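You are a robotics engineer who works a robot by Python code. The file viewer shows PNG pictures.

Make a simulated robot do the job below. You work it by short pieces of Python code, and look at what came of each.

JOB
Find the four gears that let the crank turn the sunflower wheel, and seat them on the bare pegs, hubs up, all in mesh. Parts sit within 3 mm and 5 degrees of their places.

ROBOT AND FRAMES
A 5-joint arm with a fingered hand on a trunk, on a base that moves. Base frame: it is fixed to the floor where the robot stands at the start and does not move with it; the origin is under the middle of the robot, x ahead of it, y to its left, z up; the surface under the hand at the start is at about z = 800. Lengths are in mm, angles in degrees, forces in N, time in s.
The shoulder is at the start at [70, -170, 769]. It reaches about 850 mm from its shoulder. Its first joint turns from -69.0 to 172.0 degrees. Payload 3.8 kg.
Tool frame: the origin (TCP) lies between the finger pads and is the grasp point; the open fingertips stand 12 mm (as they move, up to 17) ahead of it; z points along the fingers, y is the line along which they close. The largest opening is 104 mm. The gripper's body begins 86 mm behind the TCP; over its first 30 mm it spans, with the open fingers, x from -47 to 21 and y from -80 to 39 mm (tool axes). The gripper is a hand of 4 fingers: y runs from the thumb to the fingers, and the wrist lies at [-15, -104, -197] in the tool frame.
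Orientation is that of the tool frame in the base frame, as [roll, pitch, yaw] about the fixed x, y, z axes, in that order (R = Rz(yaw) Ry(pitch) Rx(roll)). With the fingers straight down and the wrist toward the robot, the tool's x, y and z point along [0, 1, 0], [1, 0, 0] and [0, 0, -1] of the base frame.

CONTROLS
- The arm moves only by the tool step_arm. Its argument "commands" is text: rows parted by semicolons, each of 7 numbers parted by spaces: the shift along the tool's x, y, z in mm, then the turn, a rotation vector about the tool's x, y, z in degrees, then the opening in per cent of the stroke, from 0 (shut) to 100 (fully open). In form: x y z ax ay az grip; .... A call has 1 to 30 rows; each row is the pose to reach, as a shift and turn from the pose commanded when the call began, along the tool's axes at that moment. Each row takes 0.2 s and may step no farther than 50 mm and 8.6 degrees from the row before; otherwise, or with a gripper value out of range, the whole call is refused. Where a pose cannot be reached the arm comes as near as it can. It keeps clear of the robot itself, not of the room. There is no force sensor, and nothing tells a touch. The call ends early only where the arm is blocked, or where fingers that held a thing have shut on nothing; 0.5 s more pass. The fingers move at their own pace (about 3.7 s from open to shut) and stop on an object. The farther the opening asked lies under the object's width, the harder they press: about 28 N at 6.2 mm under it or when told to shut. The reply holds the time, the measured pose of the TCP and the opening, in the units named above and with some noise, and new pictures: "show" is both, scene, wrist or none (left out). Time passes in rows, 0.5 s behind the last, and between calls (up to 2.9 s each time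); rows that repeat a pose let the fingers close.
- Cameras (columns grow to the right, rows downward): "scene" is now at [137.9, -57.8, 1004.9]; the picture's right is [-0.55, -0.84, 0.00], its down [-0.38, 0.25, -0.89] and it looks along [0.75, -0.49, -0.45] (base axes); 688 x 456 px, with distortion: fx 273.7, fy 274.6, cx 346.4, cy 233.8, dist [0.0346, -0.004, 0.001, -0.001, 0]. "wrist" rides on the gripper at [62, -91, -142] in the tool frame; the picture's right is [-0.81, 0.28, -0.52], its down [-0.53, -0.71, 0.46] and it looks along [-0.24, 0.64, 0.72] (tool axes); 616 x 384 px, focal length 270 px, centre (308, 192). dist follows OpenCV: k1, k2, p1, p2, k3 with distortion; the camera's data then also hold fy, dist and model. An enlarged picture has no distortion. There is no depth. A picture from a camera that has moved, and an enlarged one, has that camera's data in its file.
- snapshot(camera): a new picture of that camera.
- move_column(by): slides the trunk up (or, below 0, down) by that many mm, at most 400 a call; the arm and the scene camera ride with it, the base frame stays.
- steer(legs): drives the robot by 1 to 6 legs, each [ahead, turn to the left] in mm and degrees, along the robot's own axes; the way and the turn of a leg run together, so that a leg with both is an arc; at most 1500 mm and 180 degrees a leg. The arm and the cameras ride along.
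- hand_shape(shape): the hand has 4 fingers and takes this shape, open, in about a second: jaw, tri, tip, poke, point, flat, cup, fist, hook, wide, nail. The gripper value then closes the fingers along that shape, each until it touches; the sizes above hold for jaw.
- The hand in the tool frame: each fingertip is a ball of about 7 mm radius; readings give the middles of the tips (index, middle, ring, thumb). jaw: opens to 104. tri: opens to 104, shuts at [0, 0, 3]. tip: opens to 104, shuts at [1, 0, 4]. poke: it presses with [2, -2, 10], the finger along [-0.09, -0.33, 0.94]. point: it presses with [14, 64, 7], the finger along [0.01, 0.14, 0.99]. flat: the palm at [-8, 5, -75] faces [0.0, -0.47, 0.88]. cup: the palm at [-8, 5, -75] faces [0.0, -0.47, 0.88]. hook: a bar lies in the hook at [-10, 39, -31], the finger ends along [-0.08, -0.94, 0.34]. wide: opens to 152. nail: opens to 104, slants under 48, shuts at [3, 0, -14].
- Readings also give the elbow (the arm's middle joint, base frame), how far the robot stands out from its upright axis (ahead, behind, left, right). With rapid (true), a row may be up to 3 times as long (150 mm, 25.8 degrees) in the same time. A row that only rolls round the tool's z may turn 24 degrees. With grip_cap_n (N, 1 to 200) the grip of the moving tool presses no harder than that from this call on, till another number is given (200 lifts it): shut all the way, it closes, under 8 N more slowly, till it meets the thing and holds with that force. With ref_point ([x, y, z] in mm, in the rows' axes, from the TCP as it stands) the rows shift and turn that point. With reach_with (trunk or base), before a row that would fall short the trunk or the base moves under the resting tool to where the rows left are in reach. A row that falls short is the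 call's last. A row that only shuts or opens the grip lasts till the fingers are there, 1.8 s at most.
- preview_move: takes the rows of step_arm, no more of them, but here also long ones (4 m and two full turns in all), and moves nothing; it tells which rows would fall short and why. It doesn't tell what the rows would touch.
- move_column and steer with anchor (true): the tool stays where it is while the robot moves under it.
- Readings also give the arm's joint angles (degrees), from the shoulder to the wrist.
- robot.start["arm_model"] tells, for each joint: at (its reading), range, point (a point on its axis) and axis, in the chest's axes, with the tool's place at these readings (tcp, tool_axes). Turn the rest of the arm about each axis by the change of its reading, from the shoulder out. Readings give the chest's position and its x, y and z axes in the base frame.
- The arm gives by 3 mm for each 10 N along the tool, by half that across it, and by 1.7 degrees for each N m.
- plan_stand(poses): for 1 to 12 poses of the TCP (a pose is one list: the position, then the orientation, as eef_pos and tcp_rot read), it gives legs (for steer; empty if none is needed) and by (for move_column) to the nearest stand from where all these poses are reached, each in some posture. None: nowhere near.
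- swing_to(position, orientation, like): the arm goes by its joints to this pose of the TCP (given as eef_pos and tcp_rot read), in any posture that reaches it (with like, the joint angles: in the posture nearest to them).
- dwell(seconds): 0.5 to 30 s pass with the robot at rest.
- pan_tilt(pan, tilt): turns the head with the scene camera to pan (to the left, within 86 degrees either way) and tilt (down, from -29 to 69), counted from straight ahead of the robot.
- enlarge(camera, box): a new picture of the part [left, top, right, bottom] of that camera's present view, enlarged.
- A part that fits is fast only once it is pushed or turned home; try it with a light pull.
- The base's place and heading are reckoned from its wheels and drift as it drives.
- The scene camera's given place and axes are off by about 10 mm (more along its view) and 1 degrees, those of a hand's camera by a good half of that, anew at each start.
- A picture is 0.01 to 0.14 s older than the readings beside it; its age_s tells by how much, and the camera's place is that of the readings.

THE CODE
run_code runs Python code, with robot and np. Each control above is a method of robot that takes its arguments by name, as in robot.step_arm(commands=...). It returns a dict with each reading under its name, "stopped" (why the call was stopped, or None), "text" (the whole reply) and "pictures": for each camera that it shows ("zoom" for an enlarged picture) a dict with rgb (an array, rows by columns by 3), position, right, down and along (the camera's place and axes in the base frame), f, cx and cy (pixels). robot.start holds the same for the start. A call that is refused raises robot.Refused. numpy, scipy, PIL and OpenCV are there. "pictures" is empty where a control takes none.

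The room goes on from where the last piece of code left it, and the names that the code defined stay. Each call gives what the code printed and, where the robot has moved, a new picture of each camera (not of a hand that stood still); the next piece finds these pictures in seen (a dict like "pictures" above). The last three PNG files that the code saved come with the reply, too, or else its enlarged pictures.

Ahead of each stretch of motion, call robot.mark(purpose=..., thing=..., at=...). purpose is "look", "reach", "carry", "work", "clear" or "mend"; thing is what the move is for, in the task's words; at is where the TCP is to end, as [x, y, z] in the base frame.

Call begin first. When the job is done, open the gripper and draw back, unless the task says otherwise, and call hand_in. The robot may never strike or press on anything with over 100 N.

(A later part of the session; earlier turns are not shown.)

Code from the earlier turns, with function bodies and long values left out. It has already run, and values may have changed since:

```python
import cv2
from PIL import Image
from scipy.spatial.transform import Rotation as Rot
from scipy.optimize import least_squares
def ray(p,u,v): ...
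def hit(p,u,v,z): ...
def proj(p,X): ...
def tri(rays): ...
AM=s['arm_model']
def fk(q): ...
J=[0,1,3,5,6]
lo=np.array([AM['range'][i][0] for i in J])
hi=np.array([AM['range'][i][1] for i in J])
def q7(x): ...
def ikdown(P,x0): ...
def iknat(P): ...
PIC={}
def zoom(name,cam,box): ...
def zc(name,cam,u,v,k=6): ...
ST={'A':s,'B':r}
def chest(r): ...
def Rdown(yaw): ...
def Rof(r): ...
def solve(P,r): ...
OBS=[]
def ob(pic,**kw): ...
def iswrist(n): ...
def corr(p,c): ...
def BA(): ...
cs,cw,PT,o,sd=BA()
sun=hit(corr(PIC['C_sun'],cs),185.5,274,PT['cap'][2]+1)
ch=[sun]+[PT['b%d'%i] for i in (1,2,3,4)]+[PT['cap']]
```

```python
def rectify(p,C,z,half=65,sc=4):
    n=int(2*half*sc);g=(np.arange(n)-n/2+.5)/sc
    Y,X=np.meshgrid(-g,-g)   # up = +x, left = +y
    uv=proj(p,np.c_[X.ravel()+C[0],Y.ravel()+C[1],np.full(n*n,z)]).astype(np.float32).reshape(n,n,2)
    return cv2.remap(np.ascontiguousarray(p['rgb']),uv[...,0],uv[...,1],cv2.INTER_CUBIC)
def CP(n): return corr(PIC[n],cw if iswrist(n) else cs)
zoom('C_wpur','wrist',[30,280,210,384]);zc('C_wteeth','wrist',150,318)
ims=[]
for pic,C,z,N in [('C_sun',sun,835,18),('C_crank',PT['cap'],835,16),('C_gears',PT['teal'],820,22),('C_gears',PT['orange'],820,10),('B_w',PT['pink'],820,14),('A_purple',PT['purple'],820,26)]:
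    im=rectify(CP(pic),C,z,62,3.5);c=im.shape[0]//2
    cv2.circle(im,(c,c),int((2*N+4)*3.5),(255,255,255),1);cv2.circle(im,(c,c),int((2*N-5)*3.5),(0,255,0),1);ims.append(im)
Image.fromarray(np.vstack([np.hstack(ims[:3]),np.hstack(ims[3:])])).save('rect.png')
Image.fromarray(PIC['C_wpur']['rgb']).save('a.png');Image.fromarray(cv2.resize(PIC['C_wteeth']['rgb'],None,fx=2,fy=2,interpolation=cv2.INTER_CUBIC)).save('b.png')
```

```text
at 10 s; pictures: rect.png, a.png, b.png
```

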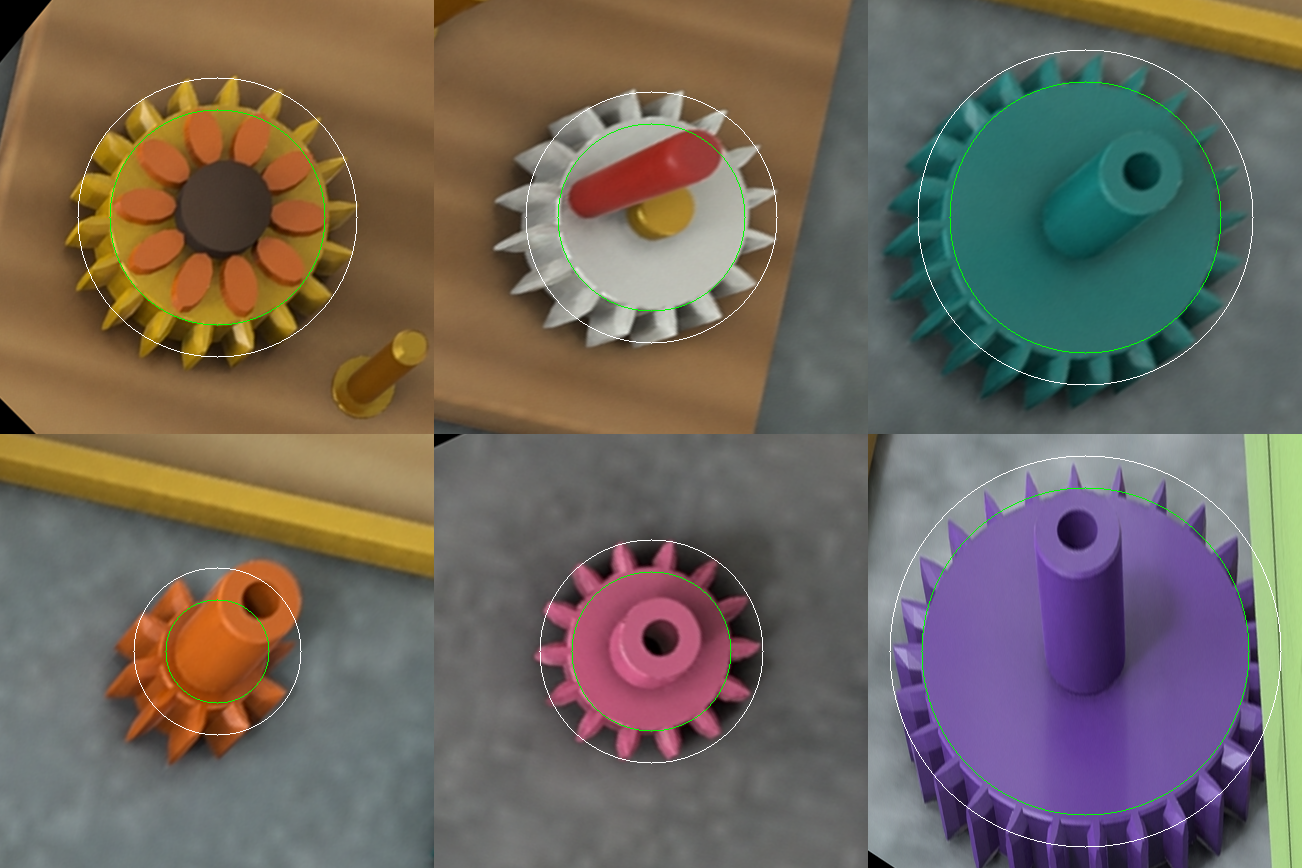

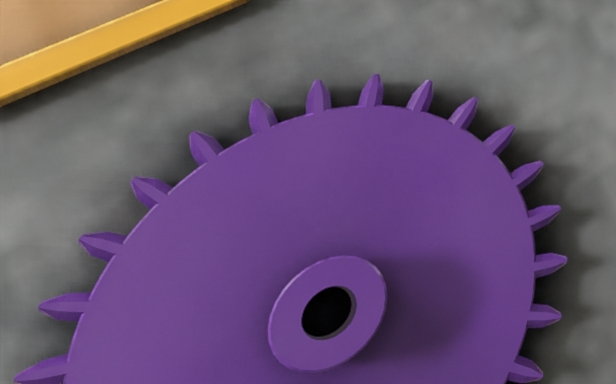

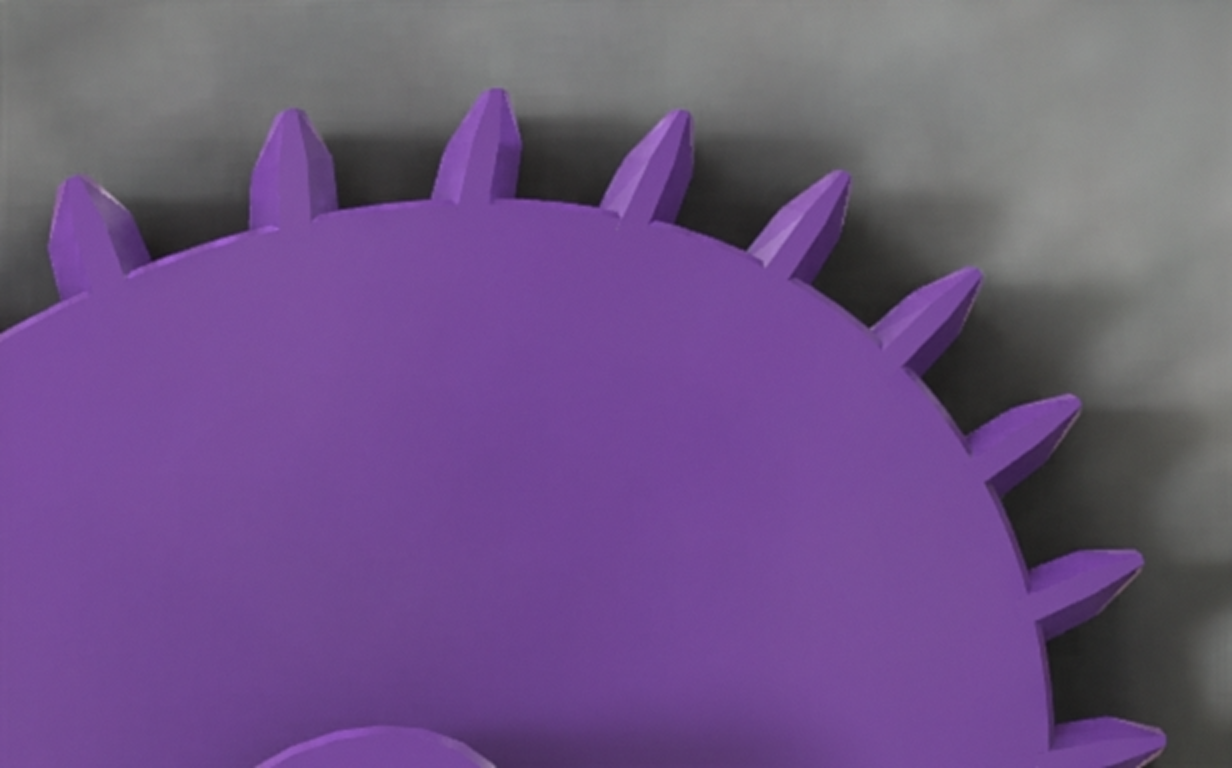

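```python
import time
_ax=[np.array(AM['axis'][i])/np.linalg.norm(AM['axis'][i]) for i in J];_p=[np.array(AM['point'][i]) for i in J];_at=np.array(AM['at'])[J]
_K=[np.array([[0,-a[2],a[1]],[a[2],0,-a[0]],[-a[1],a[0],0]]) for a in _ax];_K2=[k@k for k in _K]
_t=np.array(AM['tcp']);_R=np.array(AM['tool_axes']).T;I3=np.eye(3)
def fk5(x):
    R=I3;t=np.zeros(3);d=np.radians(np.asarray(x)-_at);S=np.sin(d);C=1-np.cos(d)
    for i in range(5):
        Ri=I3+S[i]*_K[i]+C[i]*_K2[i];t=t+R@(_p[i]-Ri@_p[i]);R=R@Ri
    return R@_t+t,R@_R
def fk(q): return fk5(np.asarray(q)[J])
def Rz(a): return Rot.from_euler('z',a,degrees=True).as_matrix()
keys=['pink','teal','orange','purple','b1','b2','b3','b4']
t0=time.time()
for H in [1169,1210,1250,1290]:
  for th in [-8,-12,-16,-20]:
    for back in [0,40]:
        out=[];mm=[]
        for k in keys:
            m=99
            for z in ([836,890] if k[0]!='b' else [850,905]):
                Pl=Rz(-th)@np.r_[PT[k][:2],z-H]+[back,0,0]
                x,e,yaw=ikdown(Pl,np.array([30,np.clip(-(Pl[1]+150)/10,-20,50),70,-85,np.clip(-(Pl[1]+150)/6,-30,90)]))
                m=min(m,np.min(np.minimum(x-lo,hi-x)) if e<.5 else -e)
            out.append('%4d/%3d'%(yaw,m));mm.append(m)
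        print(H,th,back,' '.join(out),' min %.1f'%min(mm))
print(time.time()-t0)
```

```text
1169 -8 0   27/  6  -59/ 27  -40/ 24   40/-29  -42/-33  -56/-27  -68/-48  -84/-32  min -49.0
1169 -8 40   24/  8  -51/ 37  -35/ 32   40/-12  -41/-20  -56/ -7  -68/-28  -84/ -5  min -28.3
1169 -12 0   34/  2  -49/ 30  -31/ 27   39/-60  -34/-23  -48/-12  -61/-31  -76/-13  min -60.8
1169 -12 40   30/  4  -42/ 40  -27/ 35   39/-43  -34/-10  -46/  1  -61/-11  -71/  4  min -43.0
1169 -16 0   38/-11  -40/ 33  -22/ 29   39/-92  -26/-14  -39/  0  -54/-16  -66/  1  min -92.6
1169 -16 40   36/  0  -34/ 34  -19/ 34   39/-74  -26/  0  -35/  5  -52/  1  -58/  8  min -74.5
1169 -20 0   37/-50  -31/ 36  -14/ 31   38/-125  -18/ -7  -29/  3  -45/ -2  -53/  5  min -125.0
1169 -20 40   36/-28  -26/ 24  -12/ 30   38/-106  -17/  2  -26/  8  -41/  5  -47/ 12  min -106.5
1210 -8 0   26/  7  -59/ 33  -39/ 30   39/-25  -47/ -7  -62/ -4  -74/-28  -91/-15  min -28.1
1210 -8 40   24/  8  -51/ 39  -35/ 38   40/ -7  -45/  1  -56/  4  -75/ -8  -86/  3  min -8.3
1210 -12 0   34/  3  -49/ 36  -30/ 33   39/-56  -38/  1  -50/  3  -67/-10  -81/  1  min -56.2
1210 -12 40   30/  4  -42/ 33  -27/ 38   40/-38  -34/  5  -45/  9  -64/  3  -70/ 10  min -38.1
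1210 -16 0   39/ -5  -39/ 39  -22/ 35   39/-87  -27/  4  -38/  7  -57/  2  -65/  7  min -87.6
1210 -16 40   35/  1  -33/ 24  -19/ 34   39/-69  -25/  8  -34/ 12  -51/  8  -57/ 14  min -69.1
1210 -20 0   38/-44  -30/ 41  -14/ 31   39/-119  -17/  6  -28/ 10  -44/  6  -52/ 12  min -119.6
1210 -20 40   36/-22  -25/ -4  -12/ 30   39/-100  -16/ 10  -25/ 15  -40/ 12  -46/ 18  min -100.7
1250 -8 0   26/  7  -58/ 39  -38/ 36   39/-20  -46/  7  -60/  6  -81/ -8  -99/  0  min -20.1
1250 -8 40   23/  8  -50/ 29  -34/ 42   39/ -1  -42/ 10  -54/ 12  -76/  4  -84/ 10  min -2.0
1250 -12 0   33/  3  -47/ 43  -29/ 39   39/-50  -35/ 10  -47/ 12  -69/  4  -78/  8  min -50.3
1250 -12 40   29/  5  -41/ 18  -26/ 38   40/-31  -32/ 13  -43/ 16  -61/ 11  -68/ 16  min -31.8
1250 -16 0   39/  0  -38/ 42  -21/ 35   40/-81  -25/ 13  -36/ 15  -54/ 10  -63/ 14  min -81.2
1250 -16 40   35/  2  -32/ -6  -18/ 34   40/-62  -23/ 16  -33/ 19  -49/ 15  -56/ 21  min -62.3
1250 -20 0   38/-36  -30/ 37  -13/ 30   39/-112  -16/ 15  -26/ 18  -42/ 14  -50/ 19  min -112.6
1250 -20 40   37/-14  -23/-15  -11/ 22   39/-93  -15/ 18  -24/ 22  -38/ 19  -45/ 25  min -93.4
1290 -8 0   25/  8  -56/ 41  -37/ 43   38/-13  -42/ 16  -56/ 16  -82/  5  -94/  8  min -13.2
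1290 -8 40   22/  9  -48/ -4  -33/ 37   38/  0  -39/ 20  -51/ 21  -71/ 13  -80/ 18  min -4.1
1290 -12 0   31/  4  -46/ 37  -28/ 38   39/-42  -32/ 18  -44/ 20  -64/ 13  -74/ 16  min -42.7
1290 -12 40   28/  6  -39/-11  -25/ 29   40/-23  -30/ 22  -40/ 24  -57/ 19  -65/ 24  min -23.9
1290 -16 0   38/  0  -37/ 31  -20/ 34   40/-72  -23/ 20  -34/ 23  -51/ 19  -59/ 22  min -73.0
1290 -16 40   34/  2  -30/-19  -18/  9   40/-53  -22/ 24  -31/ 27  -46/ 23  -53/ 28  min -53.9
1290 -20 0   39/-27  -29/ 21  -13/ 30   40/-103  -15/ 22  -25/ 26  -40/ 23  -48/ 26  min -103.8
1290 -20 40   38/ -4  -24/-28  -11/ -9   40/-84  -14/ 26  -23/ 29  -36/ 26  -43/ 32  min -84.4
3.6775155067443848
at 10 s; pictures: none, as the robot has not moved
```

```python
def yawof(R):
    # twist about the vertical relative to fingers-down with yaw 0
    q=Rot.from_matrix(R@Rdown(0).T).as_quat();return (np.degrees(2*np.arctan2(q[2],q[3]))+180)%360-180
def tiltof(R): return np.degrees(np.arccos(np.clip(-R[2,2],-1,1)))
def ikyaw(P,yaw,x0):
    def f(x):
        p,R=fk5(x);return np.r_[10*(p-P),20*((yawof(R)-yaw+180)%360-180),57*R[:2,2]]
    o=least_squares(f,np.clip(x0,lo+.01,hi-.01),bounds=(lo,hi));p,R=fk5(o.x);return o.x,tiltof(R),R
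def guess(Pl): return np.array([30,np.clip(-(Pl[1]+150)/10,-20,50),70,-85,np.clip(-(Pl[1]+150)/5,-30,90)])
for H in [1270,1300,1330]:
  for th,back in [(0,0),(0,40),(0,60),(-3,0),(-3,40),(-3,55),(-6,30),(-6,45),(-13,0)]:
        out=[];mm=[]
        for k in keys:
            m=99
            for z in ([890,836] if k[0]!='b' else [905,855]):
                Pl=Rz(-th)@np.r_[PT[k][:2],z-H]+[back,0,0]
                x,e,yaw=ikdown(Pl,guess(Pl))
                m=min(m,np.min(np.minimum(x-lo,hi-x)) if e<.5 else -e)
            out.append('%4d/%3d/%.1f'%(yaw,m,ikyaw(Pl,yaw+5,x)[1]));mm.append(m)
        print(H,th,back,' '.join(out),' min %.1f'%min(mm))
```

```text
1270 0 0   10/ 16/3.2  -75/ 35/2.4  -54/ 33/2.6   24/  5/2.7  -61/  0/1.4  -86/-10/1.0 -109/-40/5.5 -135/-36/5.8  min -40.3
1270 0 40    9/ 16/3.3  -65/ 33/2.9  -48/ 41/2.9   22/  7/2.9  -56/  5/1.7  -74/  3/1.5 -112/-21/1.3 -131/-10/0.4  min -21.5
1270 0 60    9/ 16/3.3  -58/ 19/1.0  -45/ 43/3.1   21/  8/2.9  -54/  8/1.9  -69/  8/1.7 -102/-11/0.8 -110/  1/0.9  min -11.1
1270 -3 0   15/ 12/3.2  -66/ 38/2.6  -47/ 36/2.8   29/  2/2.6  -51/  5/1.8  -70/  2/1.5 -106/-24/1.8 -130/-19/1.4  min -24.7
1270 -3 40   14/ 13/3.3  -57/ 30/3.1  -42/ 44/3.1   27/  4/2.7  -48/ 10/2.1  -62/  9/1.8  -90/ -5/1.0 -101/  3/1.1  min -5.8
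1270 -3 55   14/ 14/3.3  -52/ 16/0.9  -40/ 42/3.2   26/  5/2.8  -46/ 11/2.2  -60/ 12/2.0  -84/  1/1.2  -94/  7/1.3  min 1.0
1270 -6 30   19/ 10/3.2  -52/ 32/3.1  -37/ 44/3.1   33/  1/2.6  -41/ 12/2.3  -54/ 12/2.1  -77/  2/1.4  -88/  7/1.4  min 1.4
1270 -6 45   18/ 11/3.2  -48/ 20/1.1  -35/ 43/3.2   32/  2/2.6  -40/ 14/2.4  -53/ 15/2.2  -73/  5/1.5  -83/ 11/1.6  min 2.2
1270 -13 0   32/  3/3.0  -42/ 41/3.1  -25/ 38/3.3   39/-54/30.5  -28/ 16/2.8  -39/ 17/2.6  -56/ 10/2.0  -66/ 14/1.9  min -54.3
1300 0 0   10/ 16/3.3  -72/ 41/2.4  -52/ 39/2.6   22/  6/2.8  -54/  9/1.4  -77/  1/1.1 -117/-28/3.2 -138/-26/3.9  min -28.5
1300 0 40    9/ 16/3.3  -61/ 22/3.1  -46/ 45/2.9   21/  8/2.9  -51/ 14/1.8  -68/ 11/1.5 -106/-10/0.5 -118/ -1/0.6  min -10.2
1300 0 60    9/ 17/3.3  -55/ -7/4.0  -43/ 35/3.1   20/  8/3.0  -49/ 16/1.9  -64/ 15/1.7  -93/  0/0.9 -103/  7/1.0  min -7.4
1300 -3 0   15/ 13/3.2  -63/ 41/2.6  -45/ 41/2.8   27/  3/2.6  -46/ 15/1.8  -64/ 10/1.5 -104/-12/0.5 -133/ -9/0.2  min -12.7
1300 -3 40   14/ 14/3.3  -53/ 12/1.4  -40/ 42/3.1   26/  5/2.8  -44/ 18/2.1  -58/ 16/1.9  -83/  4/1.1  -94/  9/1.1  min 4.1
1300 -3 55   13/ 14/3.3  -50/ -9/4.9  -38/ 33/3.2   25/  5/2.8  -43/ 19/2.2  -56/ 19/2.0  -78/  8/1.3  -88/ 13/1.3  min -9.3
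1300 -6 30   18/ 11/3.2  -49/ 18/1.2  -35/ 43/3.2   31/  2/2.6  -38/ 20/2.3  -51/ 19/2.1  -71/  9/1.4  -83/ 13/1.4  min 2.1
1300 -6 45   18/ 11/3.3  -46/ -7/4.4  -34/ 34/3.3   30/  2/2.7  -37/ 21/2.4  -49/ 21/2.2  -68/ 13/1.6  -78/ 17/1.6  min -7.8
1300 -13 0   31/  3/3.0  -40/ 32/3.2  -24/ 37/3.3   38/-48/22.7  -25/ 20/2.8  -36/ 23/2.6  -52/ 17/2.0  -63/ 20/1.9  min -48.1
1330 0 0   10/ 16/3.3  -67/ 34/2.6  -49/ 45/2.7   21/  7/2.8  -47/ 20/1.5  -69/ 11/1.2 -114/-18/1.6 -135/-19/2.6  min -19.6
1330 0 40    9/ 17/3.3  -56/ -7/4.0  -44/ 36/3.0   20/  8/2.9  -46/ 23/1.9  -62/ 19/1.6  -92/  0/0.8 -107/  6/0.8  min -7.2
1330 0 60    8/ 17/3.4  -54/-19/11.4  -41/ 20/3.2   19/  9/3.0  -45/ 24/2.0  -59/ 22/1.8  -83/  8/1.0  -95/ 14/1.1  min -19.5
1330 -3 0   14/ 13/3.2  -60/ 32/2.8  -43/ 47/2.9   26/  4/2.7  -41/ 20/1.9  -58/ 19/1.6  -88/ -2/0.7 -109/ -3/0.6  min -3.2
1330 -3 40   13/ 14/3.3  -51/-11/6.3  -38/ 31/3.2   24/  5/2.8  -40/ 26/2.2  -54/ 24/1.9  -75/ 12/1.2  -87/ 16/1.2  min -11.6
1330 -3 55   13/ 14/3.3  -49/-21/13.3  -35/ 14/2.3   24/  6/2.9  -39/ 26/2.3  -52/ 26/2.0  -71/ 16/1.4  -82/ 20/1.4  min -21.4
1330 -6 30   18/ 11/3.2  -46/ -9/5.4  -34/ 33/3.2   29/  2/2.6  -35/ 26/2.4  -47/ 26/2.2  -65/ 18/1.5  -77/ 20/1.5  min -9.8
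1330 -6 45   17/ 11/3.3  -45/-19/12.1  -32/ 18/2.2   29/  3/2.7  -34/ 28/2.5  -46/ 28/2.3  -63/ 20/1.6  -73/ 24/1.6  min -19.9
1330 -13 0   29/  4/3.0  -37/  8/2.7  -23/ 37/3.3   38/-40/15.8  -23/ 23/2.9  -34/ 30/2.6  -48/ 25/2.1  -59/ 27/2.0  min -40.8
at 10 s; pictures: none, as the robot has not moved
```

```python
for k in 'ABC':
    c,Rc=chest(ST[k]);p,R=fk(ST[k]['joint angles']);print(k,c+Rc@p-ST[k]['eef_pos'],Rot.from_matrix((Rc@R)@Rof(ST[k]).T).as_rotvec(degrees=True))
NT=dict(sun=18,pink=14,teal=22,orange=10,purple=26,crank=16,blue=18)
GP=dict(T=10.,Hh=26.,rh=11.,rb=5.,add=3.6,ded=4.4,w=2.25,wt=.45,ch=2.,wf=.9)
def hsv(im): return cv2.cvtColor(np.ascontiguousarray(im).astype(np.uint8),cv2.COLOR_RGB2HSV).astype(float)
def parts(N,g=GP,hub=True):
    a=np.linspace(0,2*np.pi,72,endpoint=False);c=np.c_[np.cos(a),np.sin(a)]
    cyl=lambda r,z0,z1:np.r_[np.c_[r*c,np.full(72,z0)],np.c_[r*c,np.full(72,z1)]]
    rp=2*N;T=g['T'];L=[cyl(rp-g['ded'],-T,0)]
    if hub:L.append(cyl(g['rh'],0,g['Hh']-T))
    t=[]
    for rr,w,wf in [(rp-g['ded']-.8,g['w'],g['wf']),(rp-.3,g['w']*.95,g['wf']*.9),(rp+g['add'],g['wt'],g['wt']*.6)]:
        for sg in (1,-1): t+=[(rr,sg*w,-g['ch']),(rr,sg*w,-T+g['ch']),(rr,sg*wf,0),(rr,sg*wf,-T)]
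    t=np.array(t)
    for i in range(N):
        an=2*np.pi*i/N;L.append(t@np.array([[np.cos(an),np.sin(an),0],[-np.sin(an),np.cos(an),0],[0,0,1]]))
    return L
def overlay(p,N,C,R,g=GP,im=None,k=2,hub=True,col=(0,255,0)):
    if im is None: im=cv2.resize(np.ascontiguousarray(p['rgb']),None,fx=k,fy=k,interpolation=cv2.INTER_CUBIC)
    def pr(X): return np.round(((proj(p,np.array(X)@R.T+C)+.5)*k-.5)*16).astype(np.int32)
    a=np.linspace(0,2*np.pi,60,endpoint=False)
    circ=lambda r,z:np.c_[r*np.cos(a),r*np.sin(a),np.full(60,z)]
    cs_=[circ(2*N-g['ded'],0)]+([circ(g['rh'],0),circ(g['rh'],g['Hh']-g['T']),circ(g['rb'],g['Hh']-g['T'])] if hub else [])
    for X in cs_:
        for u in pr(X): cv2.circle(im,tuple(int(x) for x in u),12,col,-1,cv2.LINE_AA,4)
    for i in range(N):
        an=2*np.pi*i/N;e=np.array([np.cos(an),np.sin(an),0])
        cv2.polylines(im,[pr([e*(2*N-g['ded']),e*(2*N+g['add']),e*(2*N+g['add'])-[0,0,g['T']]])],False,(255,255,0),1,cv2.LINE_AA,4)
    return im
C=np.r_[PT['purple'][:2],PT['purple'][2]-16]
for n,f_ in [('A_purple','a.png'),('C_wpur','b.png'),('C_purple','c.png')]:
    Image.fromarray(overlay(CP(n),26,C,Rz(2.7))).save(f_)
```

```text
A [-1.411 -0.751  0.876] [ 0.002 -0.001 -0.003]
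B [-0.116  0.173  0.145] [-0.082  0.008  0.063]
C [-0.084 -0.1   -0.785] [ 0.031  0.001 -0.134]
at 10 s; pictures: a.png, b.png, c.png
```

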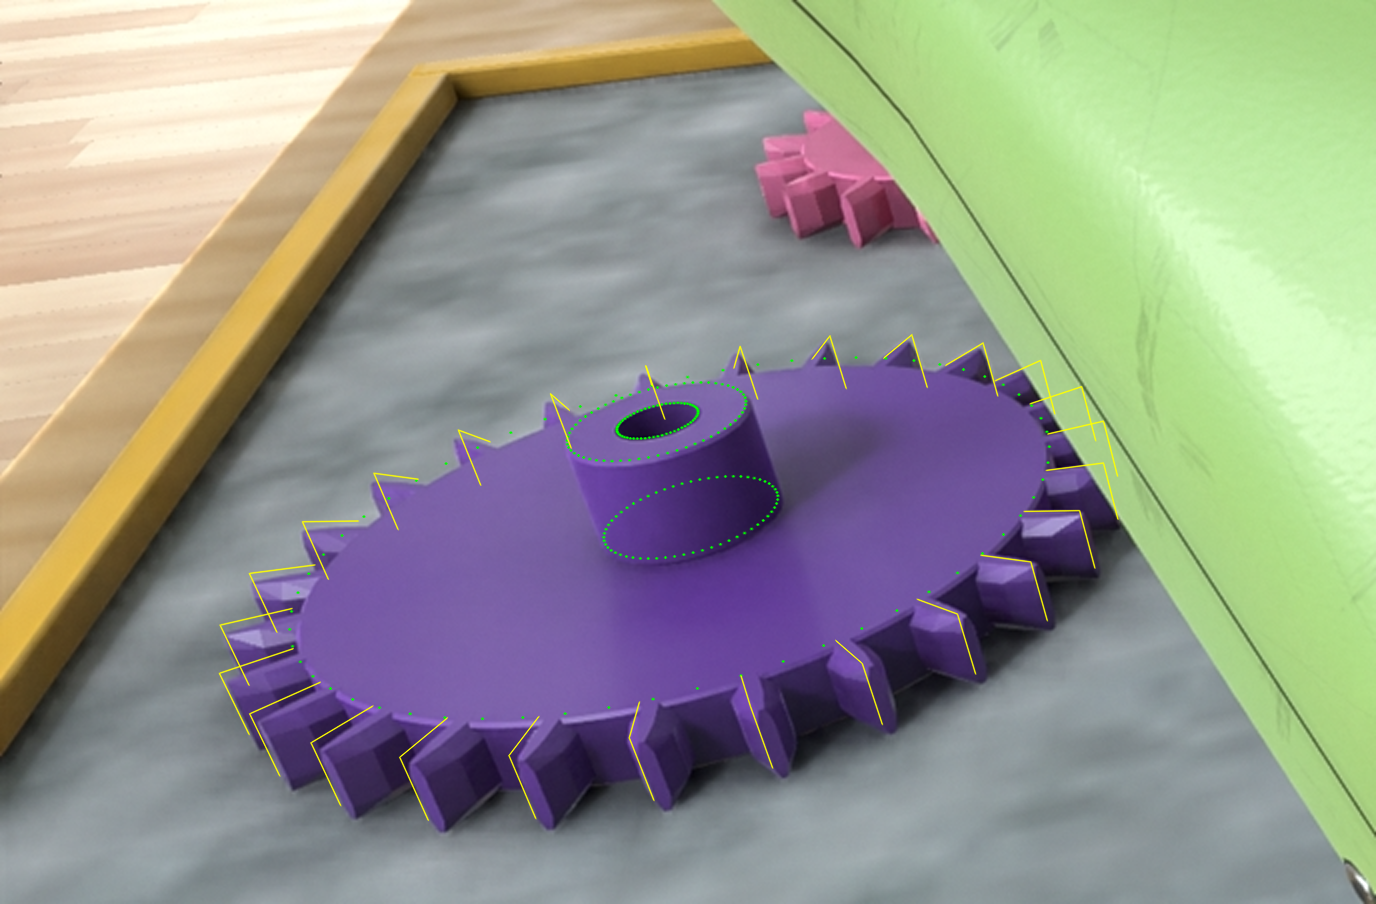

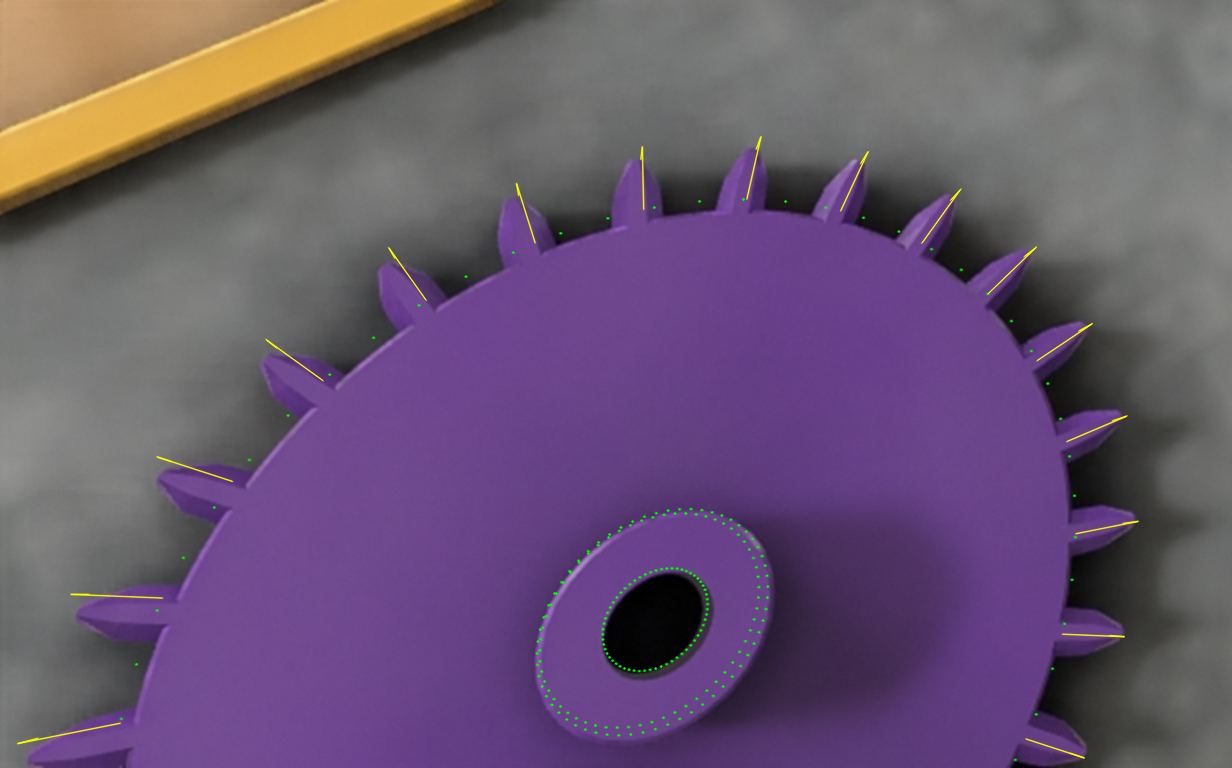

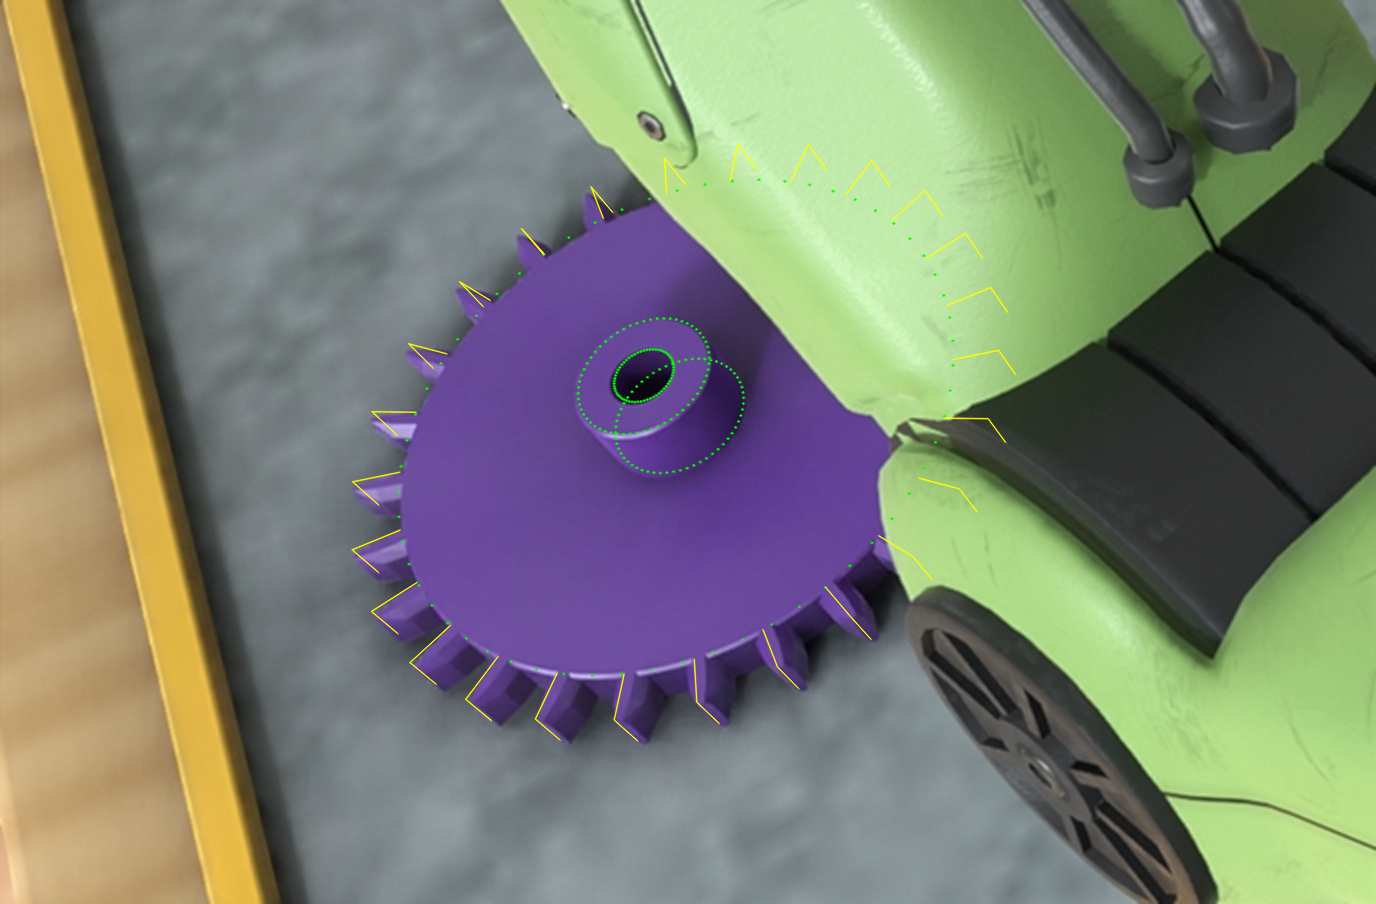

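```python
from scipy.ndimage import map_coordinates, gaussian_filter
def mask(im,col):
    h=hsv(cv2.GaussianBlur(np.ascontiguousarray(im),(0,0),.7));Hh,S,V=h[...,0]*2,h[...,1]/255,h[...,2];ch=S*V
    dh=lambda c:np.abs((Hh-c+180)%360-180)
    m=dict(purple=lambda:(dh(272)<30)&(S>.27)&(ch>14),pink=lambda:(dh(335)<22)&(S>.27)&(ch>22),teal=lambda:(dh(178)<22)&(S>.36)&(ch>14),
           orange=lambda:(dh(18)<14)&(S>.66)&(ch>35),blue=lambda:(dh(218)<20)&(S>.42)&(ch>18),sun=lambda:(dh(44)<12)&(S>.68)&(ch>30),crank=lambda:(S<.24)&(V>70))[col]()
    return cv2.morphologyEx(m.astype(np.uint8),cv2.MORPH_OPEN,np.ones((2,2),np.uint8),anchor=(0,0)) if False else m.astype(np.uint8)
def contour(im,col,step=3):
    m=gaussian_filter(mask(im,col).astype(np.float32),.8);k=3
    M=(cv2.resize(m,None,fx=k,fy=k,interpolation=cv2.INTER_LINEAR)>.5).astype(np.uint8)
    cs_,_=cv2.findContours(M,cv2.RETR_EXTERNAL,cv2.CHAIN_APPROX_NONE)
    P=np.vstack([c[::step*k,0] for c in cs_ if cv2.contourArea(c)>600]);P=(P+.5)/k-.5
    return P[(P[:,0]>2)&(P[:,1]>2)&(P[:,0]<im.shape[1]-3)&(P[:,1]<im.shape[0]-3)]
def sdist(p,L,C,R,U):
    d=np.full(len(U),1e9)
    for X in L:
        uv=proj(p,X@R.T+C);h=uv[cv2.convexHull(uv.astype(np.float32),returnPoints=False)[:,0]]
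        e=np.roll(h,-1,0)-h;n=np.c_[e[:,1],-e[:,0]];n/=np.linalg.norm(n,axis=1)[:,None]+1e-12
        if ((h.mean(0)-h[0])@n[0])>0:n=-n
        d=np.minimum(d,(U@n.T-(h*n).sum(1)).max(1))
    return d
def edgecircle(p,C,R,rad,search=4,n=48,a0=0,a1=360,sign=0):
    a=np.radians(np.linspace(a0,a1,n,endpoint=False));e=np.c_[np.cos(a),np.sin(a),0*a]@R.T;t=np.c_[-np.sin(a),np.cos(a),0*a]@R.T
    u=proj(p,C+rad*e);tt=proj(p,C+rad*e+.01*t)-u;nn=np.c_[tt[:,1],-tt[:,0]];nn/=np.linalg.norm(nn,axis=1)[:,None]
    nn*=np.sign(((u-proj(p,C))*nn).sum(1))[:,None]
    im=gaussian_filter(p['rgb'].astype(float),(.8,.8,0));ss=np.arange(-search,search+.01,.25);out=[];st=[]
    for ui,ni in zip(u,nn):
        pts=ui+ss[:,None]*ni
        if pts.min()<1 or pts[:,0].max()>im.shape[1]-2 or pts[:,1].max()>im.shape[0]-2: continue
        v=np.array([map_coordinates(im[...,c],[pts[:,1],pts[:,0]],order=1) for c in range(3)]).T
        g=np.gradient(gaussian_filter(v,(2,0),mode='nearest'),axis=0);gg=np.linalg.norm(g,axis=1) if sign==0 else sign*g.sum(1)
        i=np.argmax(gg)
        if 1<i<len(ss)-2: out.append(pts[i]);st.append(gg[i])
    out=np.array(out);st=np.array(st);return out[st>.3*np.median(st)]
def cdist(p,C,R,rad,U):
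    d=np.outer((U[:,0]-p['cx'])/p['f'],p['right'])+np.outer((U[:,1]-p['cy'])/p['f'],p['down'])+p['along']
    tt=((C-p['position'])@R[:,2])/(d@R[:,2]);X=p['position']+d*tt[:,None]
    return (np.linalg.norm(X-C,axis=1)-rad)*p['f']/np.median(tt)*.8
views=['A_purple','B_purple','C_purple','C_wpur']
C=np.r_[PT['purple'][:2],PT['purple'][2]-17]
Us={n:contour(PIC[n]['rgb'],'purple') for n in views}
Us={n:U[np.abs(sdist(CP(n),parts(26),C,Rz(3.3),U))<7] for n,U in Us.items()}
Ub={n:edgecircle(CP(n),PT['purple'],I3,5.1,4,sign=1) for n in views}
gk=['T','Hh','rb','add','ded','w','wt','ch']
def f(x):
    g=dict(GP,**dict(zip(gk,x[4:12])));L=parts(26,g);res=[]
    for i,n in enumerate(views):
        Ci=x[:3]+x[12+3*i:15+3*i]
        res+=[sdist(CP(n),L,Ci,Rz(x[3]),Us[n]),cdist(CP(n),Ci+[0,0,g['Hh']-g['T']],I3,g['rb'],Ub[n])]
    return np.r_[np.concatenate(res),np.repeat(x[12:]*.6,8)]
o=least_squares(f,np.r_[C,3.3,[GP[k] for k in gk],np.zeros(12)],loss='cauchy',f_scale=.7,diff_step=None)
print(o.x[:4],dict(zip(gk,o.x[4:12].round(2))),o.x[12:],np.median(np.abs(o.fun)))
for n in views:
    U=edgecircle(CP(n),PT['purple'],I3,11.2,4)
    oo=least_squares(lambda x:cdist(CP(n),np.r_[x[:2],PT['purple'][2]],I3,x[2],U),np.r_[PT['purple'][:2],11],loss='cauchy');print(n,oo.x)
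```

```text
[499.718 -34.07  815.236   3.747] {'T': np.float64(10.3), 'Hh': np.float64(27.69), 'rb': np.float64(5.27), 'add': np.float64(3.74), 'ded': np.float64(4.12), 'w': np.float64(2.92), 'wt': np.float64(0.8), 'ch': np.float64(1.71)} [ 0.2    0.1    2.068  0.081  0.001 -0.281  0.13   0.583 -0.1   -2.912 -0.912 -0.137] 0.37283644610666045
A_purple [495.916 -34.106  11.634]
B_purple [496.843 -34.034  11.386]
C_purple [496.546 -33.587  11.377]
C_wpur [496.789 -34.671  11.238]
at 10 s; pictures: none, as the robot has not moved
```

```python
def f2(x): 
    y=np.r_[x[:2],819.2,x[2:]];y[12:][2::3]*=.2
    return np.r_[f(y),x[11:]*2]
o2=least_squares(f2,np.r_[C[:2],o.x[3:12],np.zeros(12)],loss='cauchy',f_scale=.7);print(o2.x[:3],dict(zip(gk,o2.x[3:11].round(2))),o2.x[11:])
GP.update(T=10,Hh=27,rb=5.2,rh=11.3,add=3.2,ded=4.6,w=2.7,wt=.65,ch=1.8,wf=1.0)
def fitgear(ps,col,C,R,free='xyp',gate=7,bore=True,roi=None,verbose=True,hub=True,prior=None):
    N=NT[col];L=parts(N,GP,hub);idx=['xyzabp'.index(c) for c in free];x=np.zeros(len(idx)+1);x[-1]=.5
    def pose(x):
        y=np.zeros(6);y[idx]=x[:-1];return C+y[:3],Rot.from_rotvec(np.radians([y[3],y[4],0])).as_matrix()@R@Rz(y[5])
    U0=[contour(p['rgb'],col) for p in ps]
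    if roi: U0=[U[roi(U)] for U in U0]
    for gt in (gate*2,gate,2.5):
        Ci,Ri=pose(x)
        Us=[U[np.abs(sdist(p,L,Ci,Ri,U)-x[-1])<gt] for p,U in zip(ps,U0)]
        Ub=[None]*len(ps)
        if bore and gt<3:
            for i,p in enumerate(ps):
                try: Ub[i]=edgecircle(p,Ci+17*Ri[:,2],Ri,GP['rb'],4,sign=1)
                except Exception: pass
        def f(x):
            Ci,Ri=pose(x)
            return np.concatenate([sdist(p,L,Ci,Ri,U)-x[-1] for p,U in zip(ps,Us) if len(U)]+[cdist(p,Ci+17*Ri[:,2],Ri,GP['rb'],U) for p,U in zip(ps,Ub) if U is not None and len(U)>5]+[[(x[-1]-.5)*2]])
        o=least_squares(f,x+1e-3,loss='cauchy',f_scale=max(.7,gt/4),x_scale=1.,diff_step=None);x=o.x
    sd=np.sqrt(np.diag(np.linalg.pinv(o.jac.T@o.jac)))
    if verbose: print(col,'d',x,'sd',sd.round(2),'n',len(o.fun),'med %.2f'%np.median(np.abs(o.fun)))
    return pose(x)
def phase(R): return np.degrees(np.arctan2(R[1,0]-R[0,1],R[0,0]+R[1,1]))
G={}
for col,pics,C0,ph in [('purple',['B_purple','C_purple'],np.r_[PT['purple'][:2],819.2],3.7),('teal',['C_gears'],np.r_[PT['teal'][:2],819.2],-7.2),('orange',['C_gears'],np.r_[PT['orange'][:2],819.2],22),('pink',['C_wp'],np.r_[PT['pink'][:2],819.5],-11.9),('sun',['C_sun'],np.r_[sun[:2],835],13.4),('crank',['C_crank'],np.r_[PT['cap'][:2],835],8.2)]:
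    hub=col not in('sun','crank')
    Cg,Rg=fitgear([CP(n) for n in pics],col,C0,Rz(ph),bore=hub,hub=hub,gate=4);G[col]=(Cg,phase(Rg));print('   ',G[col])
    if col in('teal','sun','crank'): im=None
    if col in('teal','orange','sun','crank'):
        im=overlay(CP(pics[0]),NT[col],Cg,Rg,hub=hub,im=im);Image.fromarray(im).save(dict(teal='a',orange='a',sun='b',crank='c')[col]+'.png')
```

```text
[496.993 -34.218   3.749] {'T': np.float64(10.2), 'Hh': np.float64(27.44), 'rb': np.float64(5.23), 'add': np.float64(3.34), 'ded': np.float64(4.45), 'w': np.float64(2.84), 'wt': np.float64(0.76), 'ch': np.float64(1.69)} [ 0.045  0.043 -2.025  0.177 -0.022 -0.009 -0.025  0.529 -0.036 -0.209 -0.71  -9.602]
purple d [ 0.137  0.126 -0.014  0.69 ] sd [0.03 0.03 0.03 0.07] n 779 med 0.57
    (array([497.058, -34.044, 819.2  ]), np.float64(3.6864990871638184))
teal d [-0.393  0.735  0.755  0.347] sd [0.1  0.11 0.13 0.11] n 249 med 0.46
    (array([ 535.166, -599.222,  819.2  ]), np.float64(-6.444765872055834))
orange d [-0.263  0.545  2.918 -0.678] sd [0.13 0.12 0.44 0.16] n 155 med 0.48
    (array([ 583.108, -480.277,  819.2  ]), np.float64(24.917846730478054))
pink d [0.235 0.441 0.647 0.802] sd [0.06 0.05 0.11 0.11] n 229 med 0.28
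    (array([633.687, -85.401, 819.5  ]), np.float64(-11.253438870209436))
sun d [0.201 0.092 0.109 0.802] sd [0.08 0.08 0.11 0.12] n 242 med 0.65
    (array([ 415.571, -325.678,  835.   ]), np.float64(13.50902103524398))
crank d [ 1.05  -0.383  1.558  0.802] sd [0.07 0.09 0.12 0.1 ] n 180 med 0.24
    (array([ 323.006, -618.424,  835.   ]), np.float64(9.758424154814175))
at 10 s; pictures: a.png, b.png, c.png
```

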